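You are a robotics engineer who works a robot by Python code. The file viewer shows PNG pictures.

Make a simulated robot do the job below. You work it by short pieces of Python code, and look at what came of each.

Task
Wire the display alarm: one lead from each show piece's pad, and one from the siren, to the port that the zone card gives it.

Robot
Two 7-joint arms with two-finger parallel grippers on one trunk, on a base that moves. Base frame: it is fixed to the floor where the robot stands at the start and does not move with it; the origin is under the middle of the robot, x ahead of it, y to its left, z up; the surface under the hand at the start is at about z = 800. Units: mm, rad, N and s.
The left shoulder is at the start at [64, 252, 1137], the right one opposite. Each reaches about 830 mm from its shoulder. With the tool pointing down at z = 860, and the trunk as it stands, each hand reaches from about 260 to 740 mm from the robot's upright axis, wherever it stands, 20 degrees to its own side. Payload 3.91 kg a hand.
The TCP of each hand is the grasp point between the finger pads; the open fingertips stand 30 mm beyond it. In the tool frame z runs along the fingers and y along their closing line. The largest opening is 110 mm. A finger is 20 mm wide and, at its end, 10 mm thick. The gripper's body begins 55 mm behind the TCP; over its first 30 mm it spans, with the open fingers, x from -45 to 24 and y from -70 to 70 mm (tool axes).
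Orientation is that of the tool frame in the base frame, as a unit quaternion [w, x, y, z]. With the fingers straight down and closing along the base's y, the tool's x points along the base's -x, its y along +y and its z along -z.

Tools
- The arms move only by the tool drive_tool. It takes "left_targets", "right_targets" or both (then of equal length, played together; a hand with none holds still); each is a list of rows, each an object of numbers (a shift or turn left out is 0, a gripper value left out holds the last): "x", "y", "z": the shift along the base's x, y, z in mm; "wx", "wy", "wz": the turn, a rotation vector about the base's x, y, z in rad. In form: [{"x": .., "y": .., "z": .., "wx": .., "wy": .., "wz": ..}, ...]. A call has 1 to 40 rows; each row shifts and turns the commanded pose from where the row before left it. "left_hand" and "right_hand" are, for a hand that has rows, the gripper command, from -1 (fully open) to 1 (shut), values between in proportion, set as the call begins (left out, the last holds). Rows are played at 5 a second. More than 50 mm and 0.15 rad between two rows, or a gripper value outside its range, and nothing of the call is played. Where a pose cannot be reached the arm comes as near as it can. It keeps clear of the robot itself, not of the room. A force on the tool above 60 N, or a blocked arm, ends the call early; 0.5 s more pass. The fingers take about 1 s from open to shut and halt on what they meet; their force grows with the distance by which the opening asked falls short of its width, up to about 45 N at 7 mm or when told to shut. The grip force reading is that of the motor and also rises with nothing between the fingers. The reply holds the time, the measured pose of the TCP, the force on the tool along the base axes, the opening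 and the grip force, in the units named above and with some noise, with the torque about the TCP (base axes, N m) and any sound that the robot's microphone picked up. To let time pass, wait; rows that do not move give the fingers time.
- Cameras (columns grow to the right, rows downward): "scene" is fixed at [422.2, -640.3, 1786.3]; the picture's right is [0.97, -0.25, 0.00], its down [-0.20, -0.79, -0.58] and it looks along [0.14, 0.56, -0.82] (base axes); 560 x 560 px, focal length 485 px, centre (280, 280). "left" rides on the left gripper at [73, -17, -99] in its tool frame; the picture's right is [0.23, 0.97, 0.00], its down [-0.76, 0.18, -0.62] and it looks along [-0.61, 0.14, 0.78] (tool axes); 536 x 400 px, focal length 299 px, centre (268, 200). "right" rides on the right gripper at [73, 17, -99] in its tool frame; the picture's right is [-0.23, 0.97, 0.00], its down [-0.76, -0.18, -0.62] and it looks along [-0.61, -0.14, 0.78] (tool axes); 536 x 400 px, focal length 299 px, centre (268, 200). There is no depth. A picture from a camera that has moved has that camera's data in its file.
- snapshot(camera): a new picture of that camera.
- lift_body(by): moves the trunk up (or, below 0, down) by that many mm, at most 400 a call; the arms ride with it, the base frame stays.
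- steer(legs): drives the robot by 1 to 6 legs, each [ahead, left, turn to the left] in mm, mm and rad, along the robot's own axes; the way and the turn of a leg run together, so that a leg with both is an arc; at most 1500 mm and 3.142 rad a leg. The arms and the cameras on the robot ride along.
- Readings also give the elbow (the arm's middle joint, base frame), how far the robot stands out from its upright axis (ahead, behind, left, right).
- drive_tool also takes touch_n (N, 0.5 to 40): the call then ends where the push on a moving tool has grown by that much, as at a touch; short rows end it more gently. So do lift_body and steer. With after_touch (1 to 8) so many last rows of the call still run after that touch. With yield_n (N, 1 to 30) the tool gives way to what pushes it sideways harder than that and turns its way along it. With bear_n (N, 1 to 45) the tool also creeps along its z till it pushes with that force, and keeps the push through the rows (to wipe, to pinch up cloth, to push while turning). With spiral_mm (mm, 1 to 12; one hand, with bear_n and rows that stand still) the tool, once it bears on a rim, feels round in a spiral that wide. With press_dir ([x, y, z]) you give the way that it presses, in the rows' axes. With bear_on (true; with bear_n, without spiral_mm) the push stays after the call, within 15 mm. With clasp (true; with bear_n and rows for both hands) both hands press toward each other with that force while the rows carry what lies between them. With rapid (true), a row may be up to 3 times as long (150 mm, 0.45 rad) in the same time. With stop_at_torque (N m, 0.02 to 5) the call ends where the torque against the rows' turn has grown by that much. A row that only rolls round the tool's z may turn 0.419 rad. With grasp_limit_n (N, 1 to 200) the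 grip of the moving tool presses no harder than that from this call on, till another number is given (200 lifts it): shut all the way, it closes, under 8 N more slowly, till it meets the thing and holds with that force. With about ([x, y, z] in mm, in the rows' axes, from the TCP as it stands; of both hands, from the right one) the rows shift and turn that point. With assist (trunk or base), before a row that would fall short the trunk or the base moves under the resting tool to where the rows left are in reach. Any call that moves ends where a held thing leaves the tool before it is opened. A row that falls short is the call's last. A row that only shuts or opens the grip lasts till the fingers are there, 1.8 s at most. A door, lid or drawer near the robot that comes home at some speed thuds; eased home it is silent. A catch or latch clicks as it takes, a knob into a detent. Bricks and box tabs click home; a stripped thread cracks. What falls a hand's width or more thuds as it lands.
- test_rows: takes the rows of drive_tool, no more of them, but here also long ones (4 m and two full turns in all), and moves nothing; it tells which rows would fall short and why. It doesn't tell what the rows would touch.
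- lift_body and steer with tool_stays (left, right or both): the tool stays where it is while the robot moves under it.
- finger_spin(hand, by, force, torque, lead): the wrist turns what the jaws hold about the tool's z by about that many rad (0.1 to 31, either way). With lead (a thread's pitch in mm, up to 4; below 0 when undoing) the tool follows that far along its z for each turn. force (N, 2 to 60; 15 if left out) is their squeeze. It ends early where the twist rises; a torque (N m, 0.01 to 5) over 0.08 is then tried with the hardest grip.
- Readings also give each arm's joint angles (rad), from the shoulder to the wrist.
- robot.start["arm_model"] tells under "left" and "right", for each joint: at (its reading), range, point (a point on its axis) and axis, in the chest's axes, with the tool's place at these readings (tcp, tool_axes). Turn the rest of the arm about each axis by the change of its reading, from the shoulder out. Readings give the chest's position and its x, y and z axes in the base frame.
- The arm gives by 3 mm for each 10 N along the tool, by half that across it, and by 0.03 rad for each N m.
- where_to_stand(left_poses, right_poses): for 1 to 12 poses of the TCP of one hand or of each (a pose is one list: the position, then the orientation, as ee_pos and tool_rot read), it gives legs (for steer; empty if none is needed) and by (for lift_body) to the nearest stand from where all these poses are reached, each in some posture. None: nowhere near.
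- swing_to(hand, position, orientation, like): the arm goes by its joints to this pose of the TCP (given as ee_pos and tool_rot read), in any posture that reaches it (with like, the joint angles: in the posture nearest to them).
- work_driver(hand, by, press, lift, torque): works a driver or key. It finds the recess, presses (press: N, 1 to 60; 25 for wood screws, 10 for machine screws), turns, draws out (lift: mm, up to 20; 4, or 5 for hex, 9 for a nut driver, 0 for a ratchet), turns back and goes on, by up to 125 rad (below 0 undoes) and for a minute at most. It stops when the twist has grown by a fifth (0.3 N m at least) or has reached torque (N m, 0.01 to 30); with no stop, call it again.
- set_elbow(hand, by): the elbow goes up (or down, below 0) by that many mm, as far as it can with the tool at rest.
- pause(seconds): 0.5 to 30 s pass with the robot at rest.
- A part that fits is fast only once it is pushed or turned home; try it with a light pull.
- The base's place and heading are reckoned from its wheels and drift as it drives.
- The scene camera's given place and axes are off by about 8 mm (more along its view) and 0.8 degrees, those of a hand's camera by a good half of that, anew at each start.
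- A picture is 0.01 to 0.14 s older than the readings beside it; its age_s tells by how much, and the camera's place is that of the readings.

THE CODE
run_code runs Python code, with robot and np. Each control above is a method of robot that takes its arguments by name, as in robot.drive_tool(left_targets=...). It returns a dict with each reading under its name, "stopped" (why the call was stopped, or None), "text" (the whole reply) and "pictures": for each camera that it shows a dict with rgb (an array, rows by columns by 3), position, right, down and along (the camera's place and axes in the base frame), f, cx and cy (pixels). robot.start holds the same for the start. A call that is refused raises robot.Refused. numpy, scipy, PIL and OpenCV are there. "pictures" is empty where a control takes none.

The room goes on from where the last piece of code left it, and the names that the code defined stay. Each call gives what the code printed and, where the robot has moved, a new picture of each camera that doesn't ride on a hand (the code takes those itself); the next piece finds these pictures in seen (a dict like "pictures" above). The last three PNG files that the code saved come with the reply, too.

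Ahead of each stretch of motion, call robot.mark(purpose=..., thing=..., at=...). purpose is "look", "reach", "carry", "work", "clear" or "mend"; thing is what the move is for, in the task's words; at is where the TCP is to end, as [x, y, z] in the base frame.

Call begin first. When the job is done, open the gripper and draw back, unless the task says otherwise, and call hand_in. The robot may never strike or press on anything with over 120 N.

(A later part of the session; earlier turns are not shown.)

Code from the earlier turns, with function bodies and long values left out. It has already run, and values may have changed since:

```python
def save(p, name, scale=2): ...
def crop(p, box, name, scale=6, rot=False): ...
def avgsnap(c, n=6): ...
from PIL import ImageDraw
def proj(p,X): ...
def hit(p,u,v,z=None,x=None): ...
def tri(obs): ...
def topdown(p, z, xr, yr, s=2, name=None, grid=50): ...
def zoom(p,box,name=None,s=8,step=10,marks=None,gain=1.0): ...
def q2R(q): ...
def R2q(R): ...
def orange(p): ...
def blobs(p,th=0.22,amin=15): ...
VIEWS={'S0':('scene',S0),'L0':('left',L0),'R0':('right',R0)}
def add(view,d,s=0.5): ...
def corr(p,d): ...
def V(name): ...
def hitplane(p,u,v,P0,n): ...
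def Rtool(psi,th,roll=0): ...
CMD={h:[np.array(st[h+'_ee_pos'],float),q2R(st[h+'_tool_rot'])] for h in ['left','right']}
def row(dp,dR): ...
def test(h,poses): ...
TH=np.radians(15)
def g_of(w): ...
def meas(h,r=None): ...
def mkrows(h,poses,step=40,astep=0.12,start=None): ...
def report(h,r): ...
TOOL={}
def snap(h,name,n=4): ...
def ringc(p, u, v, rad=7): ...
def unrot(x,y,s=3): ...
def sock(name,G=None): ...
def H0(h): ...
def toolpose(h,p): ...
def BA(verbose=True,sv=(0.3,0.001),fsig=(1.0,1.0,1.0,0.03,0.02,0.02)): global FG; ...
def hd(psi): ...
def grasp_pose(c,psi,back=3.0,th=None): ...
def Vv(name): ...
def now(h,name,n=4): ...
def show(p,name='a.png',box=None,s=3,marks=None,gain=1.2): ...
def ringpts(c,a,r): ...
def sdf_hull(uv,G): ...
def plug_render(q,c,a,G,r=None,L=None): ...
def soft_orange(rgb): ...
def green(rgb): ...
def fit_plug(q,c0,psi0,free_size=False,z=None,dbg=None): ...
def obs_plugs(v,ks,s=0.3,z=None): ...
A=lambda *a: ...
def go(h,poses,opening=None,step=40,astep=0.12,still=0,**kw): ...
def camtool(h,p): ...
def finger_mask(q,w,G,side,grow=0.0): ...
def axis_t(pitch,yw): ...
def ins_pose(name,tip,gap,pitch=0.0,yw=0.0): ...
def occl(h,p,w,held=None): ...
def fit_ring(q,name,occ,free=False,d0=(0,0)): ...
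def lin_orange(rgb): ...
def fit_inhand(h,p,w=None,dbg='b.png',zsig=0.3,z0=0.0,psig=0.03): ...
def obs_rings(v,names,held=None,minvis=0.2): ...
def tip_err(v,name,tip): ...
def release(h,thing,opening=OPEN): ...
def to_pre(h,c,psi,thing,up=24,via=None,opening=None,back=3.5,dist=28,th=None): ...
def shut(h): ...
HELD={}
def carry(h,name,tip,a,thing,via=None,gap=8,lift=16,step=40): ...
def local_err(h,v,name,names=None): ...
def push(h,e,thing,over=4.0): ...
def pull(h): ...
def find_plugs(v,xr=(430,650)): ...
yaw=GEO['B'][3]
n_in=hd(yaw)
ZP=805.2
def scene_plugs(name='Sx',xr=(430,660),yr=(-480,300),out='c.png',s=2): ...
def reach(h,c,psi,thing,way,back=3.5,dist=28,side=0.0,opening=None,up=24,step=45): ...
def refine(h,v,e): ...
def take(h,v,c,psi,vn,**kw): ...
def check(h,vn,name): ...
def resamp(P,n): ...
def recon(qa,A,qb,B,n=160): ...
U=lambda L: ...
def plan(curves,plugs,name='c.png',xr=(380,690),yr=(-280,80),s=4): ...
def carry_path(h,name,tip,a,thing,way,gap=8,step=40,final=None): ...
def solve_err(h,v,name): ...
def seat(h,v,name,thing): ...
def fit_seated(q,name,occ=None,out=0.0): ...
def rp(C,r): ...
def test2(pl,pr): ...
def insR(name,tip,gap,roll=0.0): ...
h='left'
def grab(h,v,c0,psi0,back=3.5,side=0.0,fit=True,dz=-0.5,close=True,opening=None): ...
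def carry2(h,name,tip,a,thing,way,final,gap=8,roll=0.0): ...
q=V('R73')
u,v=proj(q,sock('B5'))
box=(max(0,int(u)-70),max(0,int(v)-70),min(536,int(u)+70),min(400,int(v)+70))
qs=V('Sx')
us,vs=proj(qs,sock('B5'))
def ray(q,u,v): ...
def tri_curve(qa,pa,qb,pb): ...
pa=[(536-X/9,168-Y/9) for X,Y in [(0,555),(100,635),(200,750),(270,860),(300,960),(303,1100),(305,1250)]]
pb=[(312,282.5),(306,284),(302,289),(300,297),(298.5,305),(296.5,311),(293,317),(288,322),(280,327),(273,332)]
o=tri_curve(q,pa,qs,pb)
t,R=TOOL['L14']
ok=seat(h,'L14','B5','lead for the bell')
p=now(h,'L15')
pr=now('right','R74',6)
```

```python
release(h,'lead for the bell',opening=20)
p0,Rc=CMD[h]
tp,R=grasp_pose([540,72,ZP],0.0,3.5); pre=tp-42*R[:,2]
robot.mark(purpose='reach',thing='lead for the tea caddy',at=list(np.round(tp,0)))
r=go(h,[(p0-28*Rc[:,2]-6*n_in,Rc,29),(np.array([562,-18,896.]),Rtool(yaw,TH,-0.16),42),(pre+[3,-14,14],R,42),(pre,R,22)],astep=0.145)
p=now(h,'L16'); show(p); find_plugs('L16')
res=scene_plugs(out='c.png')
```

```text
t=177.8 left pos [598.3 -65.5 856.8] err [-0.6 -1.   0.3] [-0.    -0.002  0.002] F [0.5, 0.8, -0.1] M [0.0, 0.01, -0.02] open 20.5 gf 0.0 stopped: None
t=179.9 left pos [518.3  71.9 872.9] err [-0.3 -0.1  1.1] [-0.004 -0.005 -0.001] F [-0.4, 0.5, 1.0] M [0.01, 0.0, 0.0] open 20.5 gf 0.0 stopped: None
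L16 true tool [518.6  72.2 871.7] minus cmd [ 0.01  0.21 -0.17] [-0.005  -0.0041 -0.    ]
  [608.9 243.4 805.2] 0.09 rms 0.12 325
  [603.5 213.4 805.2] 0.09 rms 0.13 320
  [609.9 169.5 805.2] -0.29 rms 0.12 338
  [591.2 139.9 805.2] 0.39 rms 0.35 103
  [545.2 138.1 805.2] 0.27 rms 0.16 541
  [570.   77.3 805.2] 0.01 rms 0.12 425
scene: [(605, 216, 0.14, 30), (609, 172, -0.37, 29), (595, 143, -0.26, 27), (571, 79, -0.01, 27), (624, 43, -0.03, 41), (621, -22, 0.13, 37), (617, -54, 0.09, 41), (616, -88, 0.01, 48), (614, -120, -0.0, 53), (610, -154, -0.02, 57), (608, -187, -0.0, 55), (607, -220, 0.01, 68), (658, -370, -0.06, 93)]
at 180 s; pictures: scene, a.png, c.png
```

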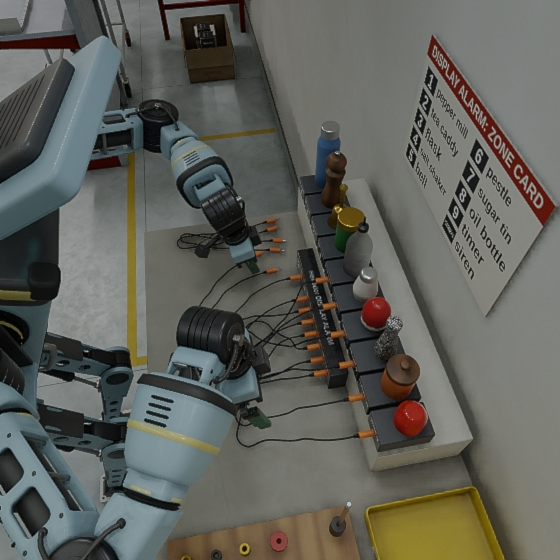

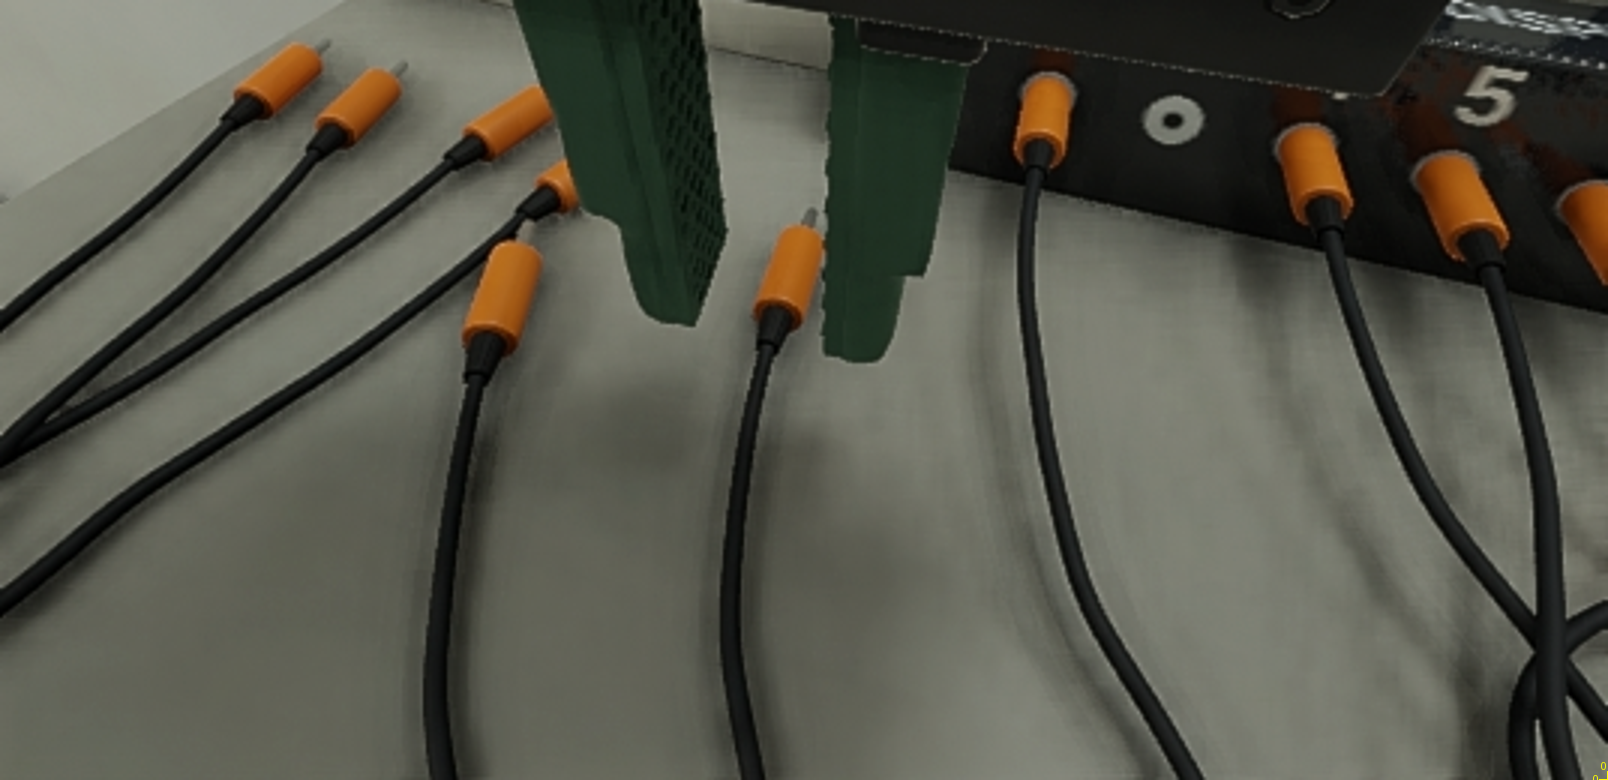

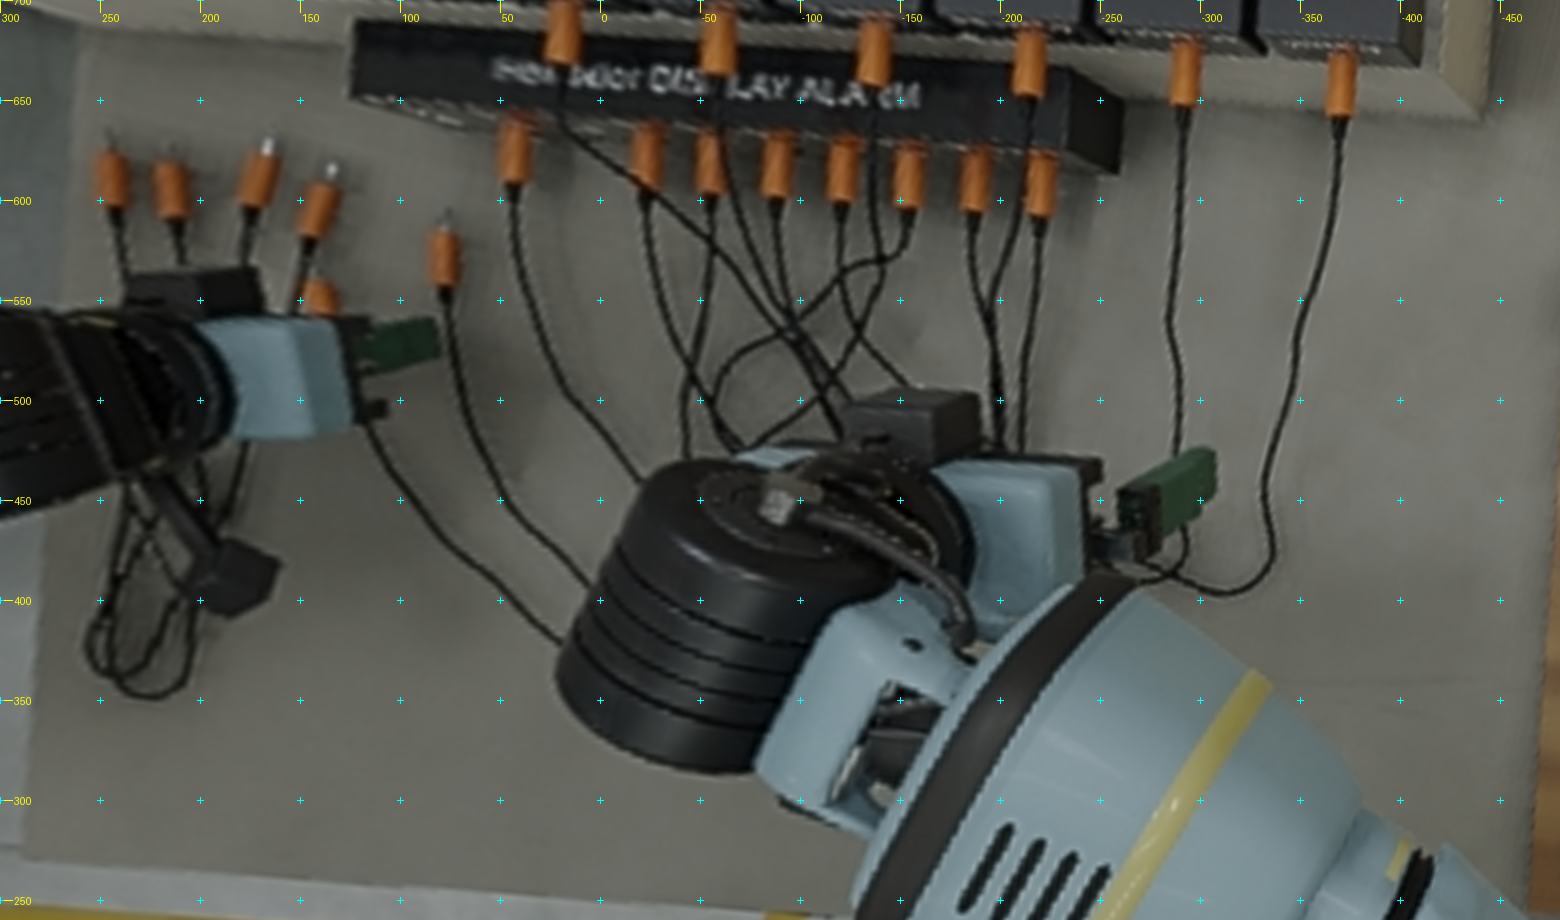

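```python
o=obs_rings('L16',['B3']); o=obs_rings('L15',['B3'])
tip,a=take(h,'L16',[570,77.3],0.01,'L17',dz=-0.1)
r=carry2(h,'D4',tip,a,'lead for the tea caddy',way=[(559,75,860,0.0,0,30),(585,35,930,-0.05,0,42)],final=[(-14,0,0,40)])
e=check(h,'L18','D4')
res=scene_plugs(out='c.png')
```

```text
rings {'B3': ([0.35, 0.07], 1.02)}
rings {'B3': ([0.83, -0.64], 1.02)}
plug [570.   77.3 805.2] 0.01 0.12
t=181.4 left pos [559.3  76.5 830.9] err [-0.2 -0.5  0.1] [-0.003 -0.003 -0.002] F [1.6, -0.5, 2.5] M [-0.02, -0.09, 0.0] open 20.4 gf 0.2 stopped: None
t=182.2 left pos [558.3  75.5 831.3] err [-1.2 -1.5  0. ] [-0.003 -0.003 -0.002] F [-0.4, 0.7, -0.6] M [0.0, 0.04, -0.02] open 10.3 gf 45.2 stopped: None
L17 true tool [558.3  76.8 831.8] minus cmd [-1.18 -0.2   0.55] [-0.0017 -0.0048 -0.0002]
in hand: ahead 5.08 y 0.05 up -0.00 pitch 0.008 yaw -0.002 rms 0.050 tip [-31.89  -0.02  35.78] px [264.7 202.1]
t=184.0 left pos [621.8  14.  942.9] err [ 0.1 -0.5  1.1] [-0.001 -0.005 -0.004] F [0.2, 0.2, 0.3] M [-0.01, 0.01, 0.02] open 10.3 gf 45.6 stopped: None
L18 true tool [621.4  14.3 941.8] minus cmd [-0.26 -0.26 -0.  ] [-0.0022 -0.0056 -0.0041]
in hand: ahead 4.74 y -0.03 up -0.02 pitch 0.009 yaw -0.004 rms 0.082 tip [-31.55  -0.13  35.73] px [264.6 201.6]
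rings {'D2': ([0.29, 0.26], 1.03), 'D3': ([0.4, 0.16], 1.03)}
gap, left, up: [ 8.09  0.85 -0.04]
scene: [(596, 143, -0.29, 27), (622, -22, 0.08, 38), (617, -54, 0.11, 42), (616, -88, 0.01, 48), (614, -121, -0.01, 53), (611, -154, -0.04, 56), (608, -187, -0.02, 54), (607, -220, 0.02, 67), (658, -371, -0.06, 91)]
at 184 s; pictures: scene, a.png, c.png
```

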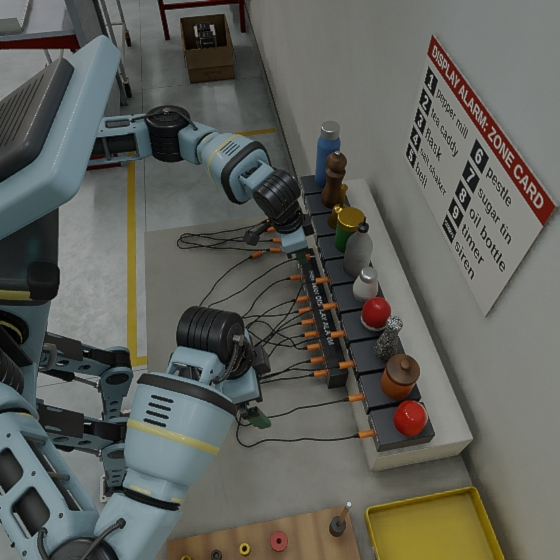

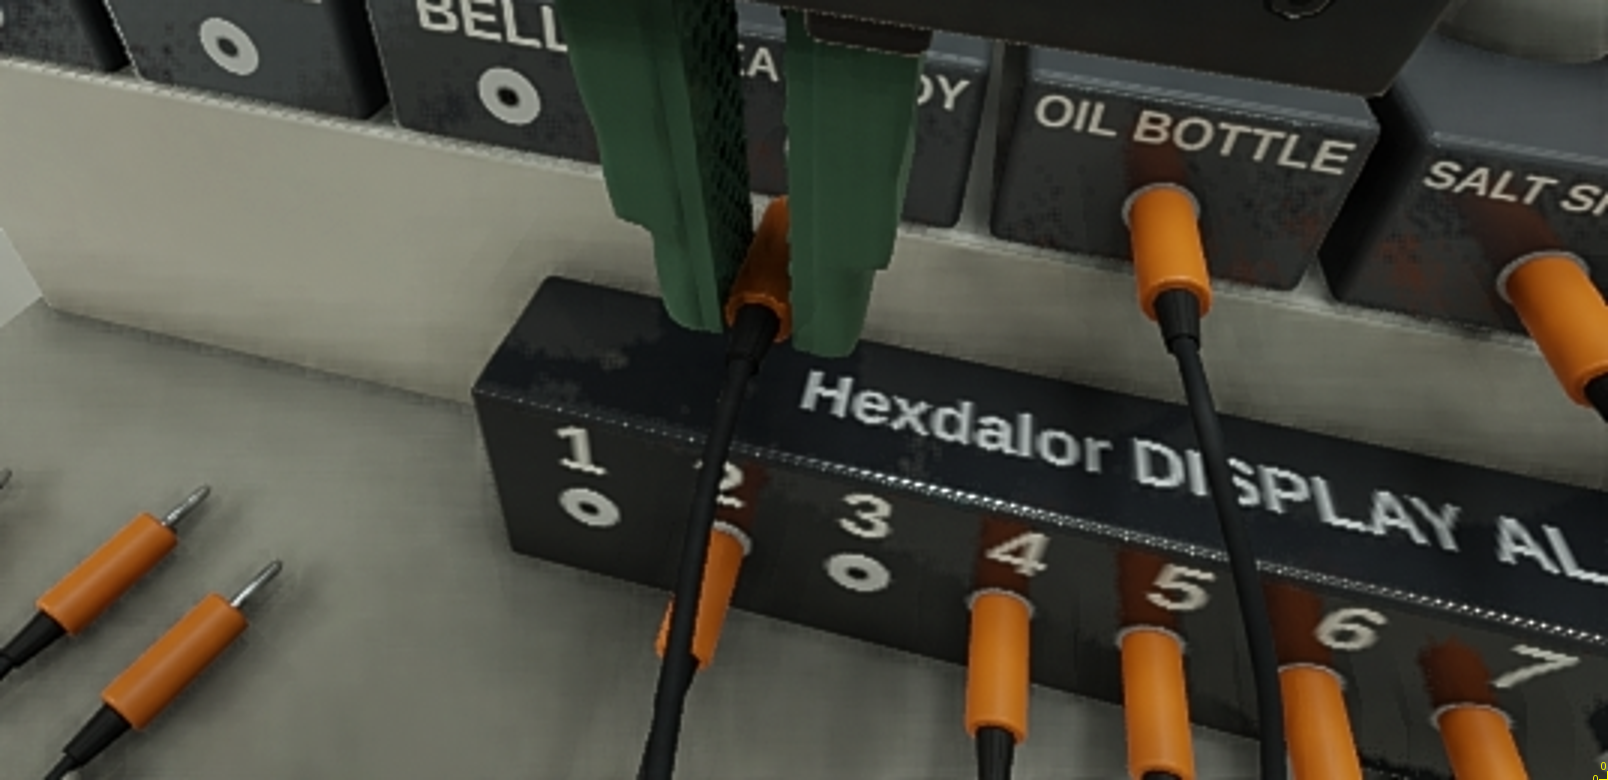

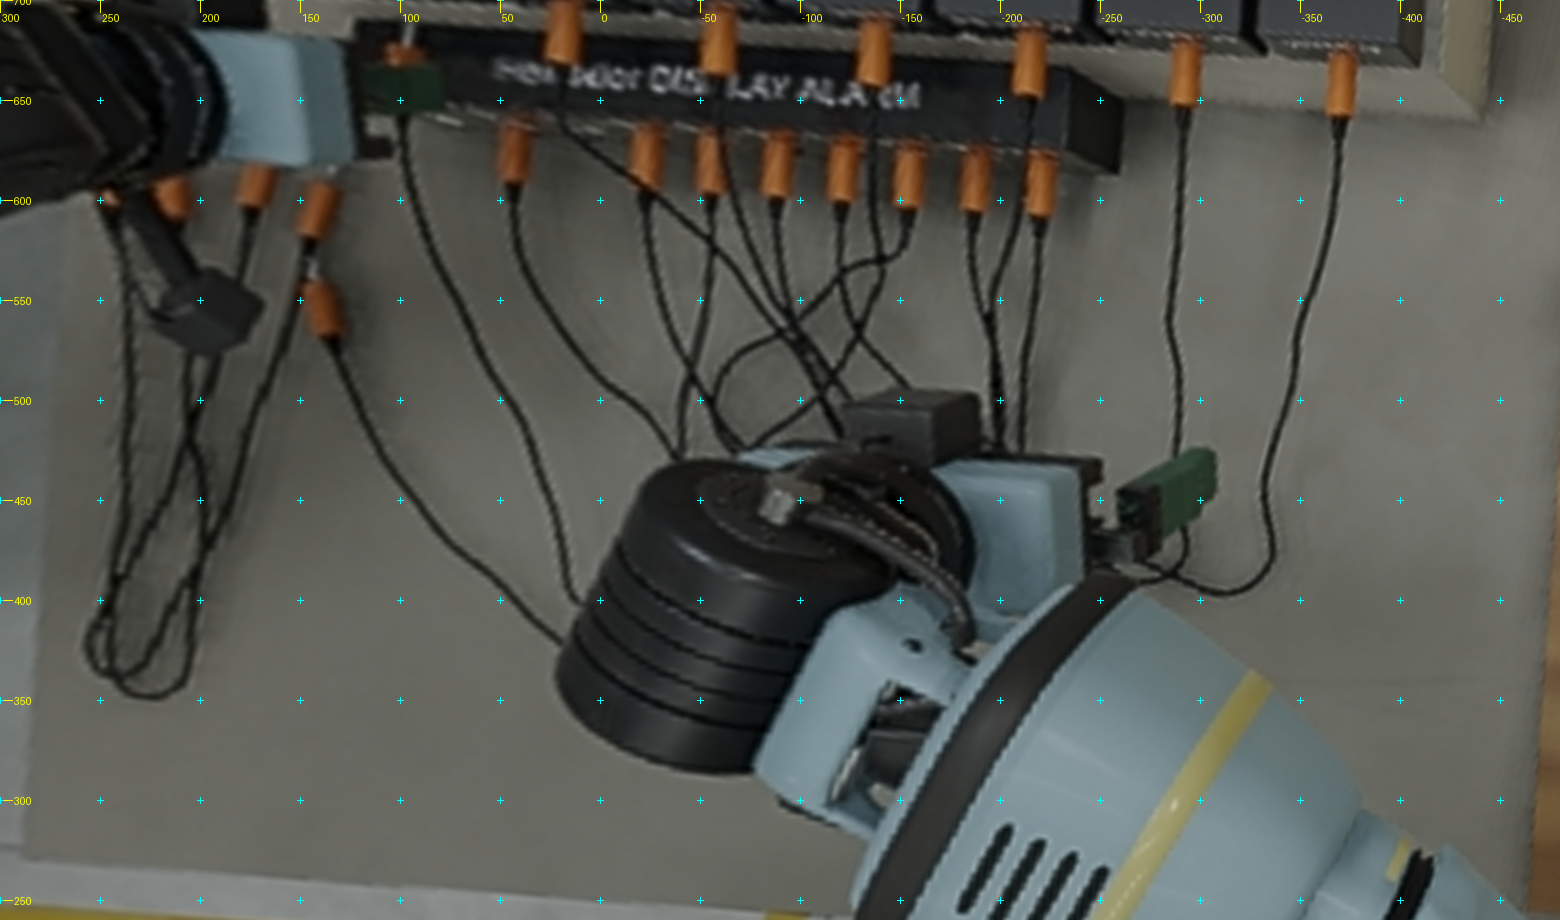

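```python
o=obs_rings('L18',['B1','B3'],HELD[h])
ok=seat(h,'L18','D4','lead for the tea caddy'); print(ok)
p=now(h,'L19'); show(p)
res=scene_plugs(out='c.png')
```

```text
rings {'B1': ([0.34, 0.25], 1.03), 'B3': ([0.31, -0.01], 1.04)}
solved gap, left, up: [ 8.01  0.78 -0.03]
t=186.4 left pos [646.2  12.4 941.8] err [-3.  -1.   0.4] [-0.001  0.007  0.002] F [-8.3, 2.0, 1.7] M [0.1, 0.13, 0.07] open 10.3 gf 45.1 stopped: None
   >> ['heard: snap']
depth 15.9 True
t=187.0 left pos [645.9  12.5 941.4] err [ 1.7 -1.3  0. ] [-0.002 -0.007  0.002] F [3.4, 0.4, -0.8] M [0.0, -0.09, 0.07] open 10.3 gf 45.3 stopped: None
gave 0.31 pull 3.4
True
L19 true tool [646.   12.2 941.3] minus cmd [ 1.81 -1.58 -0.11] [-0.0021 -0.0084  0.    ]
scene: [(595, 143, -0.26, 28), (622, 45, -0.02, 26), (622, -22, 0.09, 37), (617, -54, 0.1, 41), (616, -88, 0.01, 50), (614, -121, -0.01, 53), (611, -154, -0.04, 56), (608, -187, -0.02, 54), (607, -220, 0.01, 68), (658, -370, -0.05, 92)]
at 187 s; pictures: scene, a.png, c.png
```

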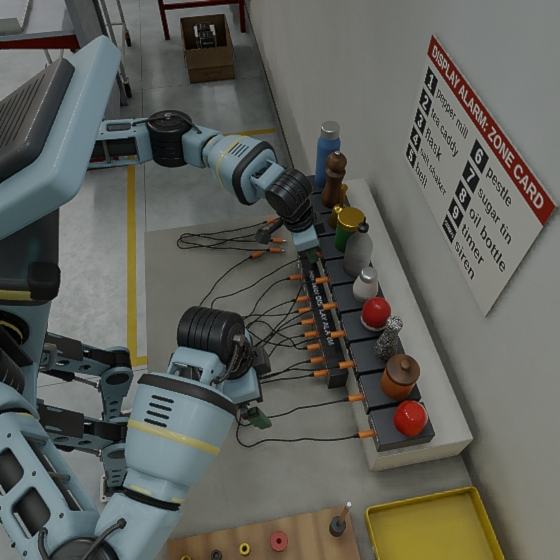

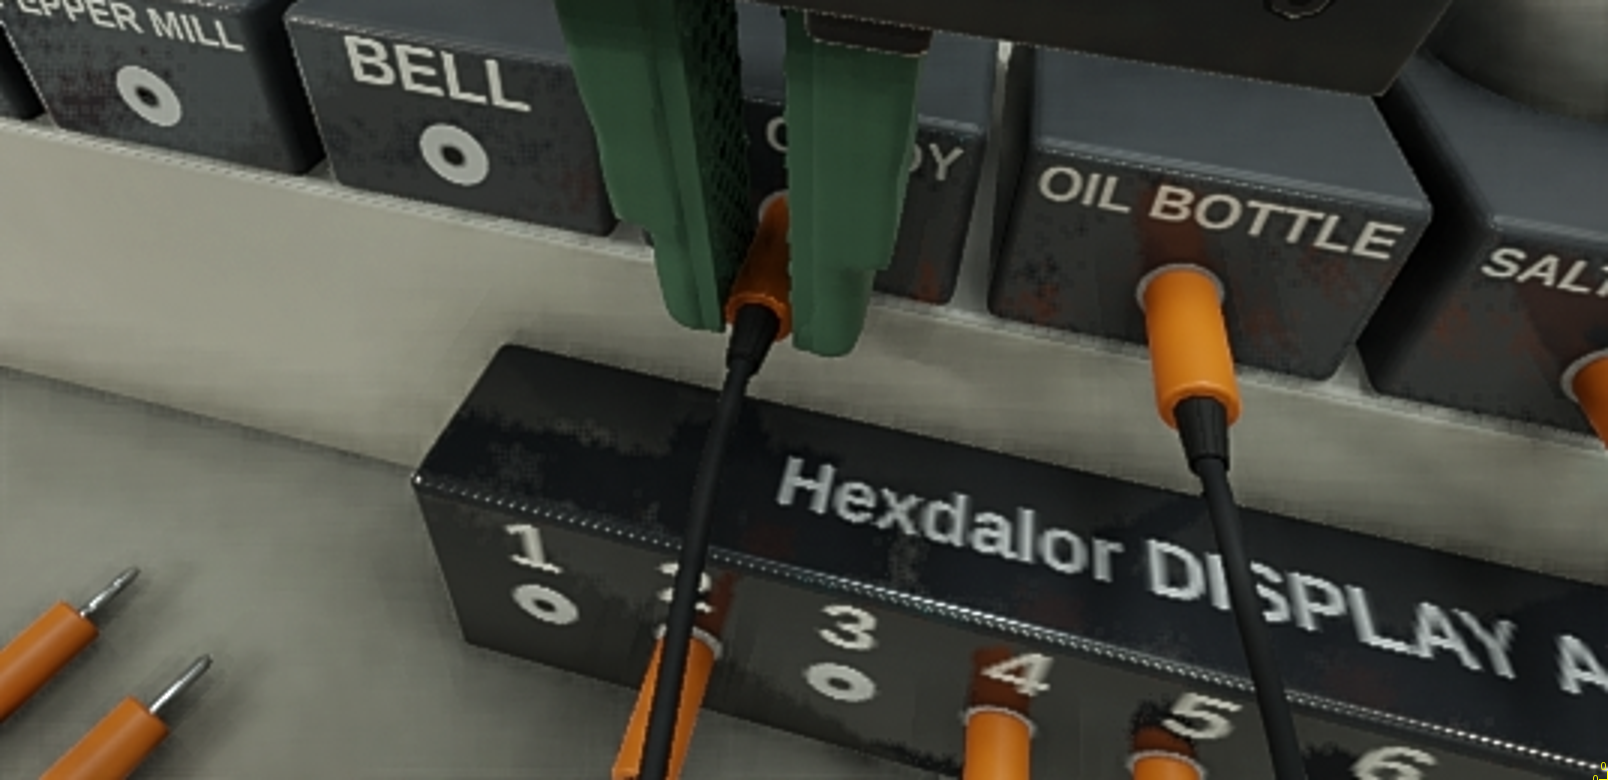

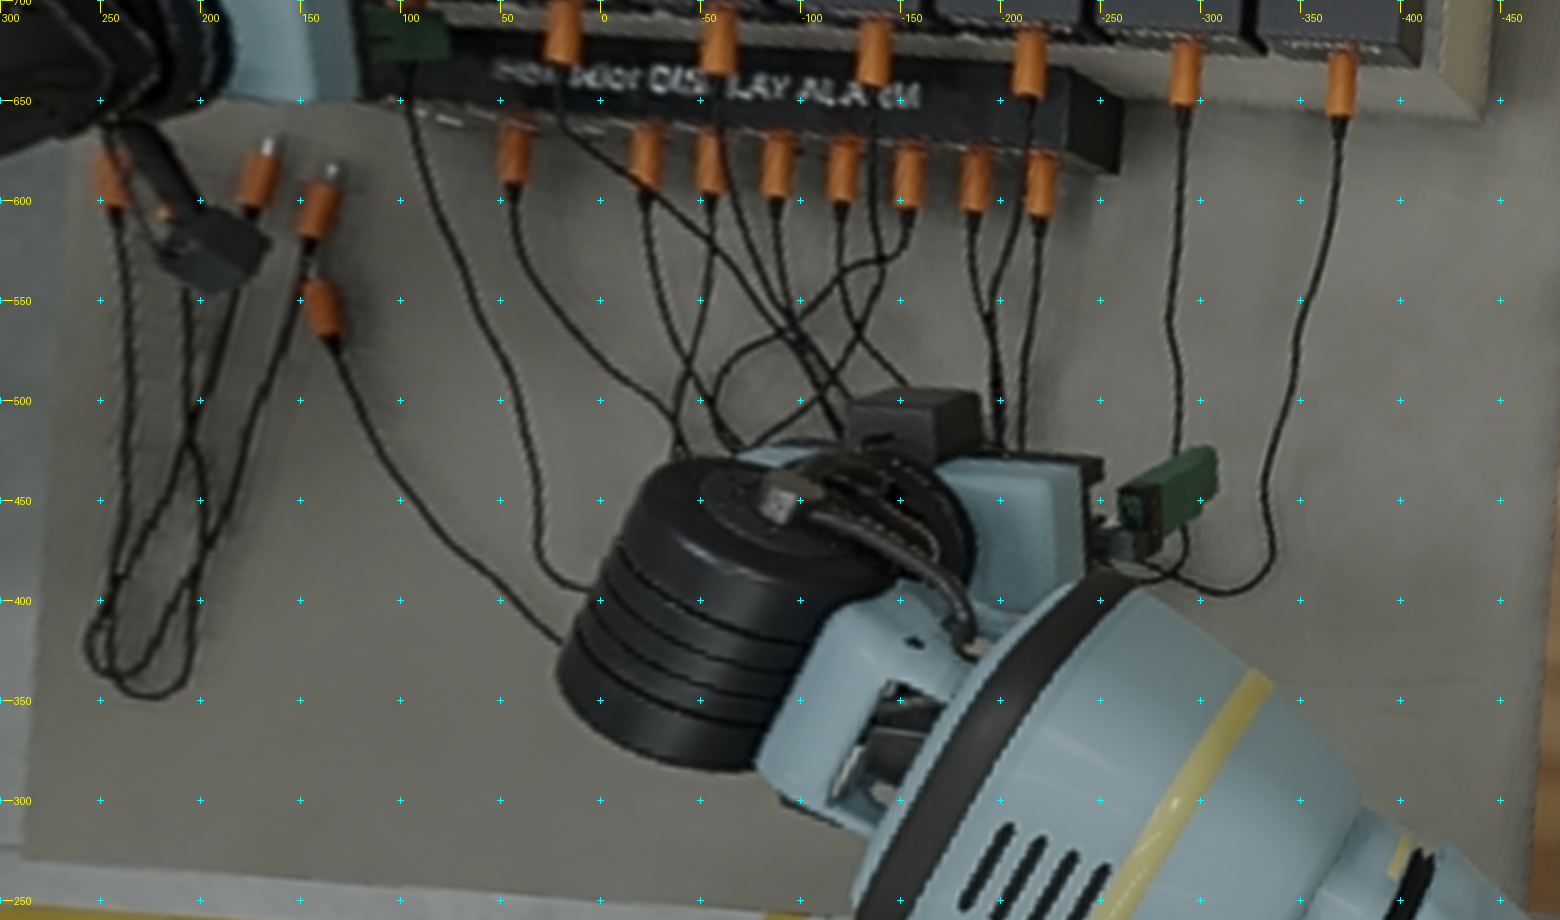

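```python
def foot(v,c,psi,back,side,w,name='a.png',xr=(495,615),yr=(90,200),s=8):
    im=topdown(V(v),801.0,xr,yr,s=s,grid=10); d=ImageDraw.Draw(im)
    tp,R=grasp_pose([c[0],c[1],ZP],psi,back); tp=tp+side*hd(psi+np.pi/2)
    for sg in (1,-1):
        P=[tp+R@np.array([x,sg*y,30]) for x,y in [(10,w/2+.4),(10,w/2+10.3),(-10,w/2+10.3),(-10,w/2+.4),(10,w/2+.4)]]
        d.line([((yr[1]-p[1])*s,(xr[1]-p[0])*s) for p in P],fill=(0,255,0))
    im.save(name)
c,psi,e,_=fit_plug(V('L16'),[545,138,ZP],0.27); print(c,psi,e)
foot('L16',c,psi,4.5,-2,20)
```

```text
[545.22839575 138.09915332 805.2       ] 0.2654996310292444 0.15840210194016024
at 187 s; pictures: a.png
```

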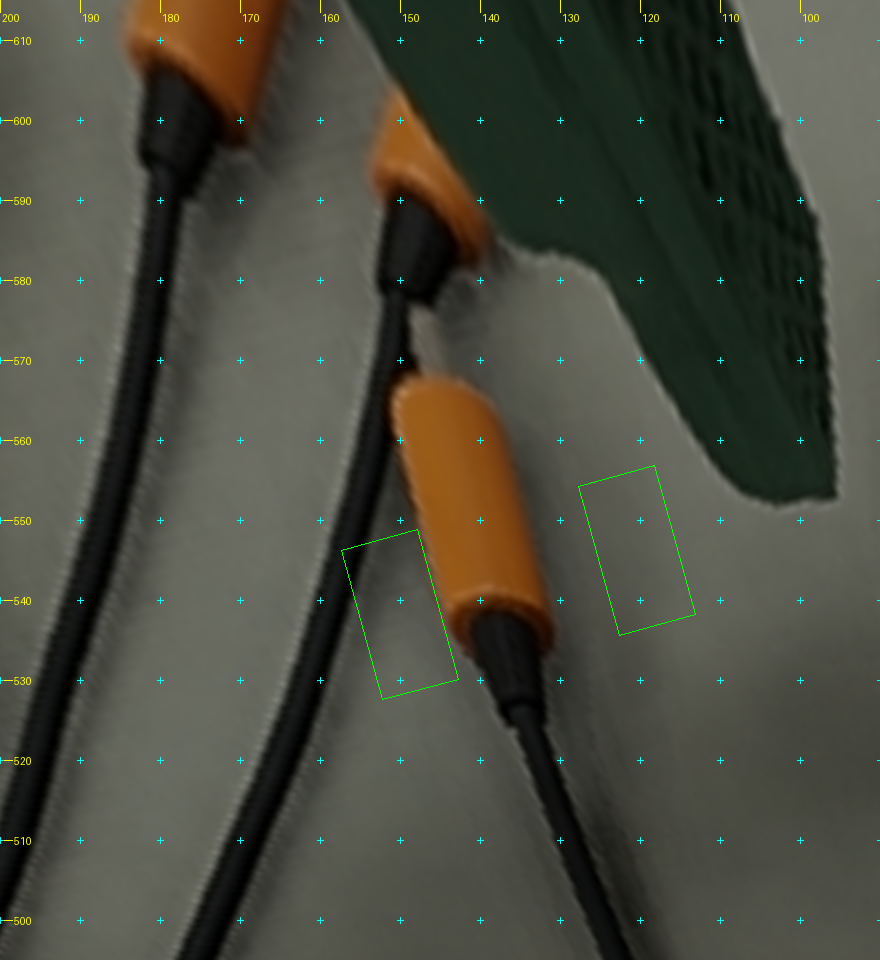

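```python
release(h,'lead for the tea caddy',opening=19)
r=reach(h,[545.2,138.1,ZP],0.265,'lead for the bell',way=[(600,55,965,0.0),(535,120,915,0.22)],back=4.5,dist=24,side=-1.2,up=26)
p=now(h,'L20'); show(p); find_plugs('L20')
c,psi,e,_=fit_plug(V('L20'),[545,138,ZP],0.27); print(c,psi,e)
foot('L20',c,psi,4.5,-1.0,19,name='b.png')
```

```text
t=188.2 left pos [645.8  13.2 940.9] err [ 1.6 -0.6 -0.5] [-0.004 -0.009  0.002] F [0.2, -0.1, 1.0] M [0.06, 0.0, 0.02] open 19.0 gf 0.0 stopped: None
t=190.5 left pos [526.6 132.  855.1] err [-1.8 -0.3  0.6] [-0.001 -0.005 -0.004] F [-0.2, 0.6, 0.2] M [0.0, 0.02, -0.01] open 19.0 gf 0.0 stopped: None
L20 true tool [526.3 130.4 853.4] minus cmd [-2.15 -1.93 -1.04] [-0.0001 -0.003  -0.0056]
  [608.7 167.5 805.2] -0.3 rms 0.13 339
  [543.8 136.6 805.2] 0.27 rms 0.14 650
[543.77615734 136.61562579 805.2       ] 0.265175144839593 0.13534372763226565
at 190 s; pictures: scene, a.png, b.png
```

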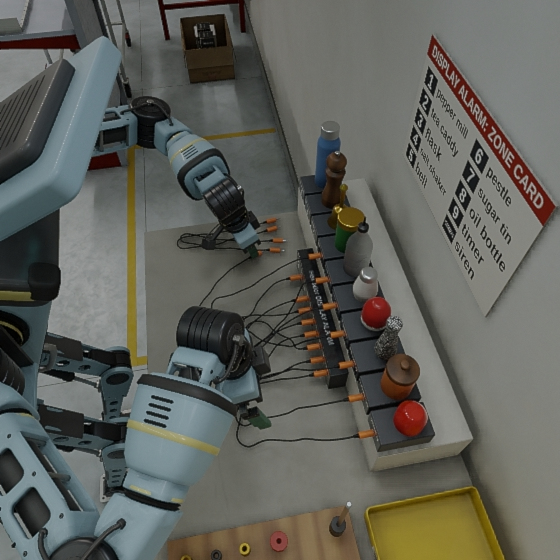

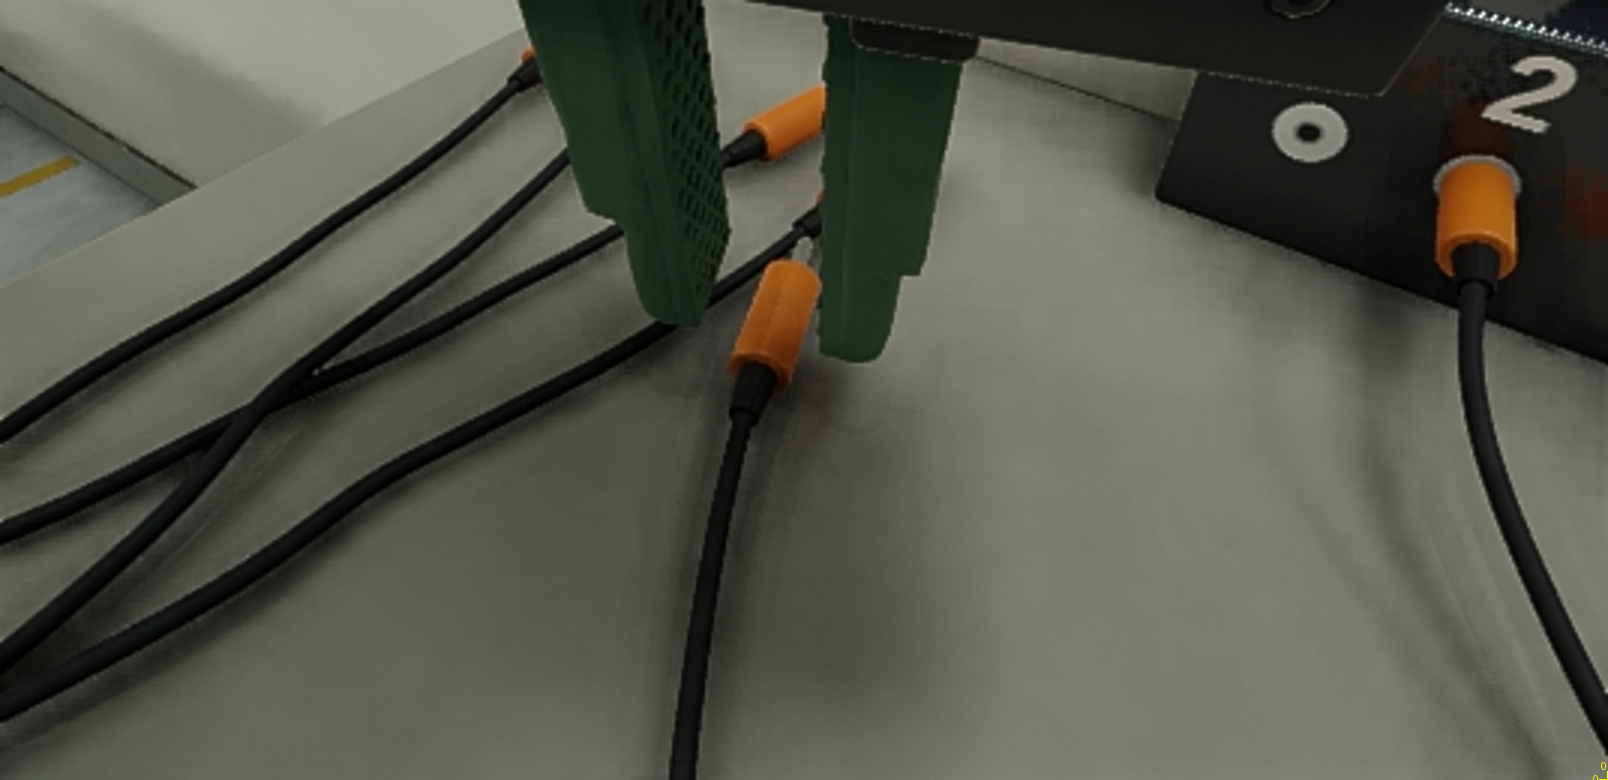

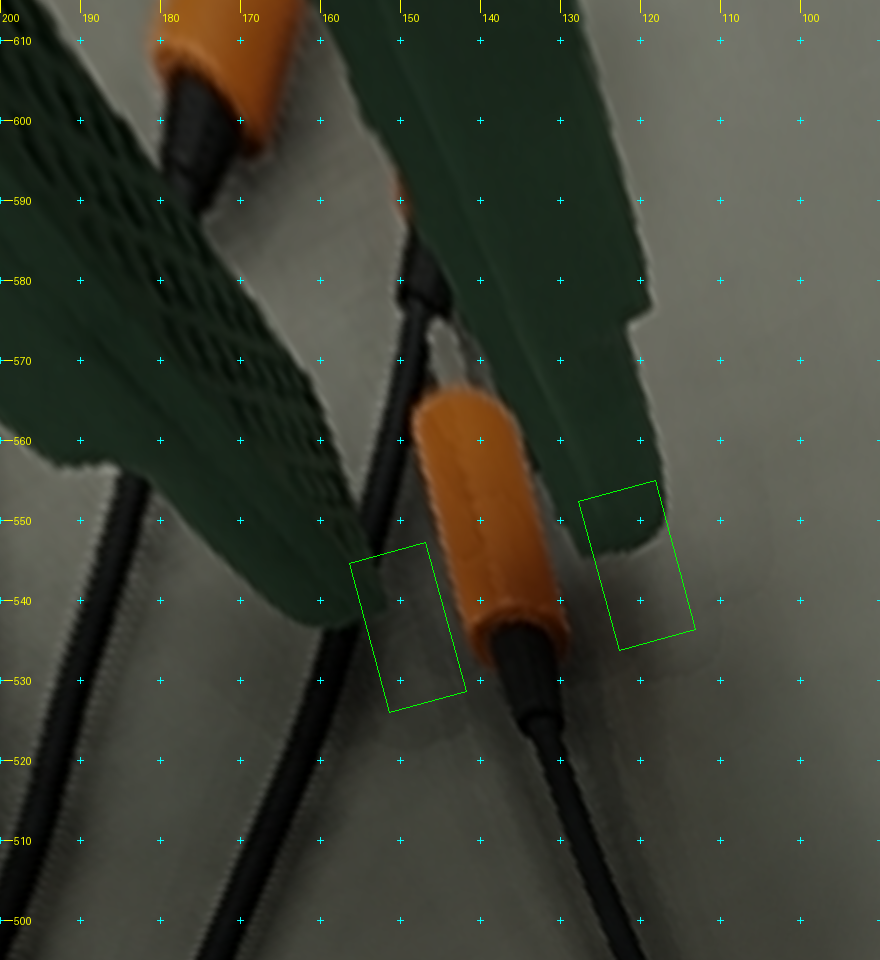

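```python
tip,a=take(h,'L20',[543.8,136.6],0.265,'L21',dz=0.0,back=3.8,side=-1.2)
r=carry2(h,'D3',tip,a,'lead for the bell',way=[(529,129,846,0.24,0,16),(540,120,885,0.14,0,40),(580,96,932,0.0,0,42)],final=[(-14,0,0,40)])
e=check(h,'L22','D3')
res=scene_plugs(out='c.png')
```

```text
plug [543.8 136.6 805.2] 0.265 0.14
t=191.4 left pos [533.9 133.  830.8] err [-1.9 -1.6 -0.1] [-0.002 -0.003 -0.005] F [-0.2, 0.3, 3.2] M [0.04, 0.05, 0.06] open 19.0 gf 0.0 stopped: None
t=192.2 left pos [533.8 133.  830.8] err [-2.  -1.6 -0.8] [ 0.    -0.003 -0.004] F [0.8, 0.9, -0.1] M [-0.01, -0.01, -0.02] open 10.1 gf 44.6 stopped: None
L21 true tool [535.3 134.3 831.6] minus cmd [-0.48 -0.25  0.05] [ 0.0015 -0.0044 -0.0046]
in hand: ahead 6.07 y 0.04 up -0.00 pitch -0.005 yaw 0.000 rms 0.094 tip [-32.94   0.04  35.68] px [264.4 203.5]
t=194.3 left pos [624.9  81.2 939.7] err [-0.6 -2.2 -1.7] [-0.003 -0.001 -0.   ] F [-0.3, -0.6, 0.1] M [0.01, 0.0, 0.03] open 10.1 gf 45.3 stopped: None
L22 true tool [622.4  81.9 940.7] minus cmd [-3.04 -1.47 -0.71] [-0.0002 -0.0005 -0.0004]
in hand: ahead 5.23 y -0.02 up -0.01 pitch 0.004 yaw -0.002 rms 0.064 tip [-32.07  -0.06  35.72] px [264.6 202.3]
rings {'D1': ([1.22, -0.69], 1.01), 'D2': ([0.58, -0.85], 1.01)}
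gap, left, up: [10.92  2.46 -0.12]
scene: [(623, 44, -0.03, 40), (621, -23, 0.11, 36), (617, -54, 0.09, 41), (616, -88, 0.01, 48), (614, -120, -0.0, 53), (611, -154, -0.02, 58), (609, -187, -0.04, 58), (607, -220, 0.01, 68), (658, -371, -0.06, 91)]
at 194 s; pictures: scene, a.png, c.png
```

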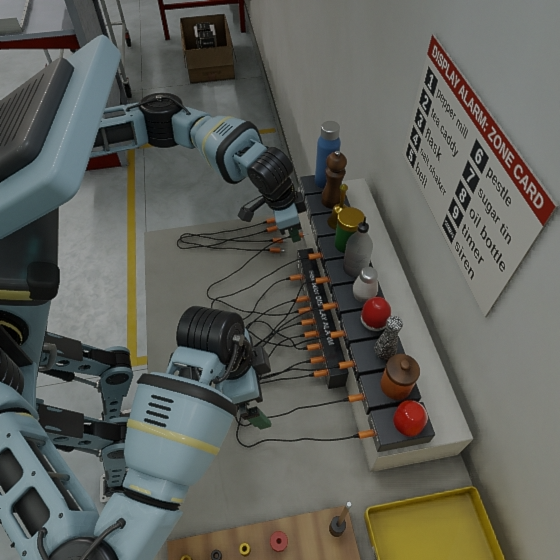

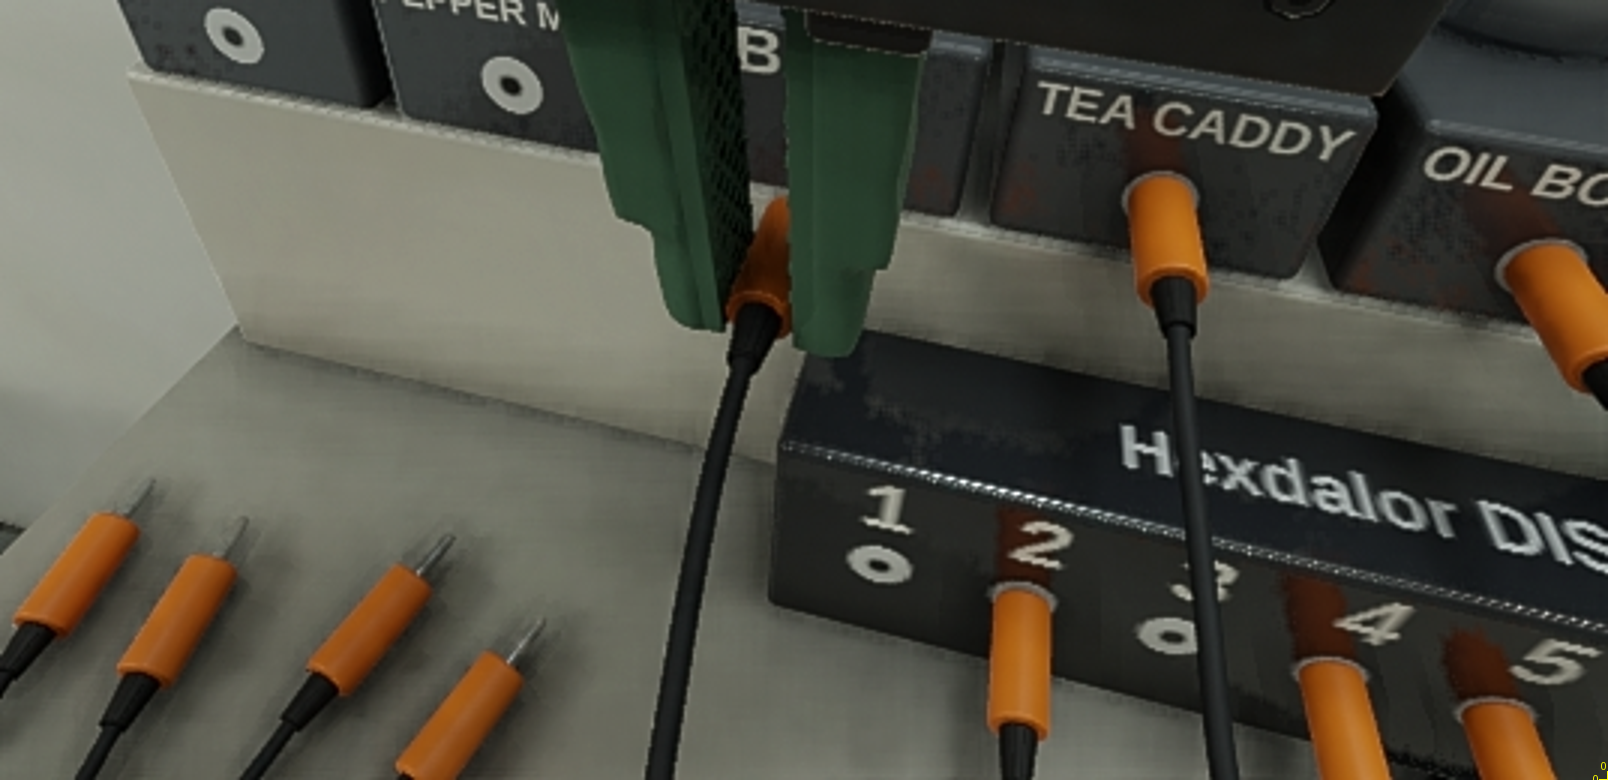

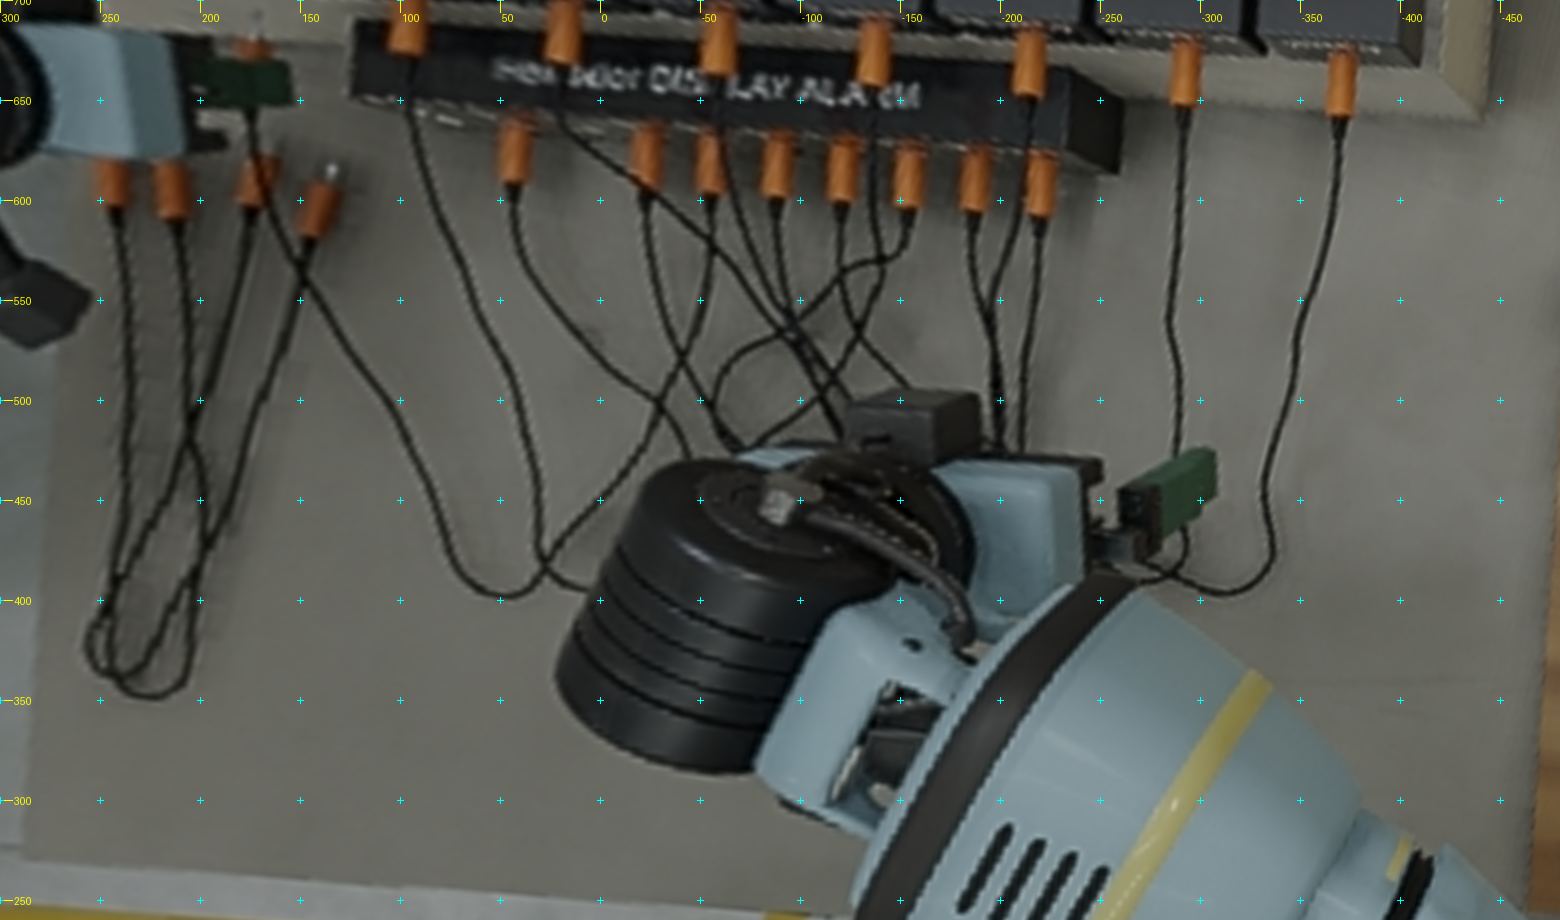

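```python
t2,a2,_=fit_inhand(h,VIEWS['L22'][1],dbg=None); HELD[h]=(t2,a2)
o=obs_rings('L22',['B1'],HELD[h])
e=solve_err(h,'L22','D3')
ok=seat(h,'L22','D3','lead for the bell'); print(ok)
p=now(h,'L23'); show(p); find_plugs('L23')
res=scene_plugs(out='c.png')
```

```text
in hand: ahead 5.23 y -0.02 up -0.01 pitch 0.004 yaw -0.002 rms 0.064 tip [-32.07  -0.06  35.72] px [264.6 202.3]
rings {'B1': ([-0.42, -2.96], 1.01)}
solved gap, left, up: [9.95 1.31 1.24]
solved gap, left, up: [9.95 1.31 1.24]
t=196.6 left pos [649.9  82.8 942.4] err [-5.   0.1  0.1] [-0.003  0.011  0.002] F [-8.8, 1.0, -1.6] M [0.02, 0.24, 0.02] open 10.1 gf 45.1 stopped: None
   >> ['heard: snap']
depth 14.4 True
t=197.3 left pos [649.5  82.8 941.9] err [-0.3 -0.2 -0.4] [-0.003 -0.005  0.002] F [3.4, -1.5, -0.7] M [-0.01, -0.07, -0.04] open 10.1 gf 44.9 stopped: None
gave 0.4 pull 3.5
True
L23 true tool [650.1  81.3 941.1] minus cmd [ 0.34 -1.69 -1.18] [-0.0036 -0.0057  0.0014]
  [617.9 247.7 805.2] 1.45 rms 0.3 267
  [603.2 212.4 805.2] 0.09 rms 0.08 798
  [609.4 168.8 805.2] -0.27 rms 0.07 696
  [633.9  17.9 805.2] -0.17 rms 0.37 402
scene: [(623, 44, -0.01, 39), (621, -23, 0.11, 36), (616, -54, 0.06, 39), (616, -88, 0.01, 48), (614, -121, -0.01, 53), (611, -154, -0.06, 58), (608, -187, -0.02, 54), (607, -220, 0.02, 67), (658, -370, -0.05, 92)]
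at 197 s; pictures: scene, a.png, c.png
```

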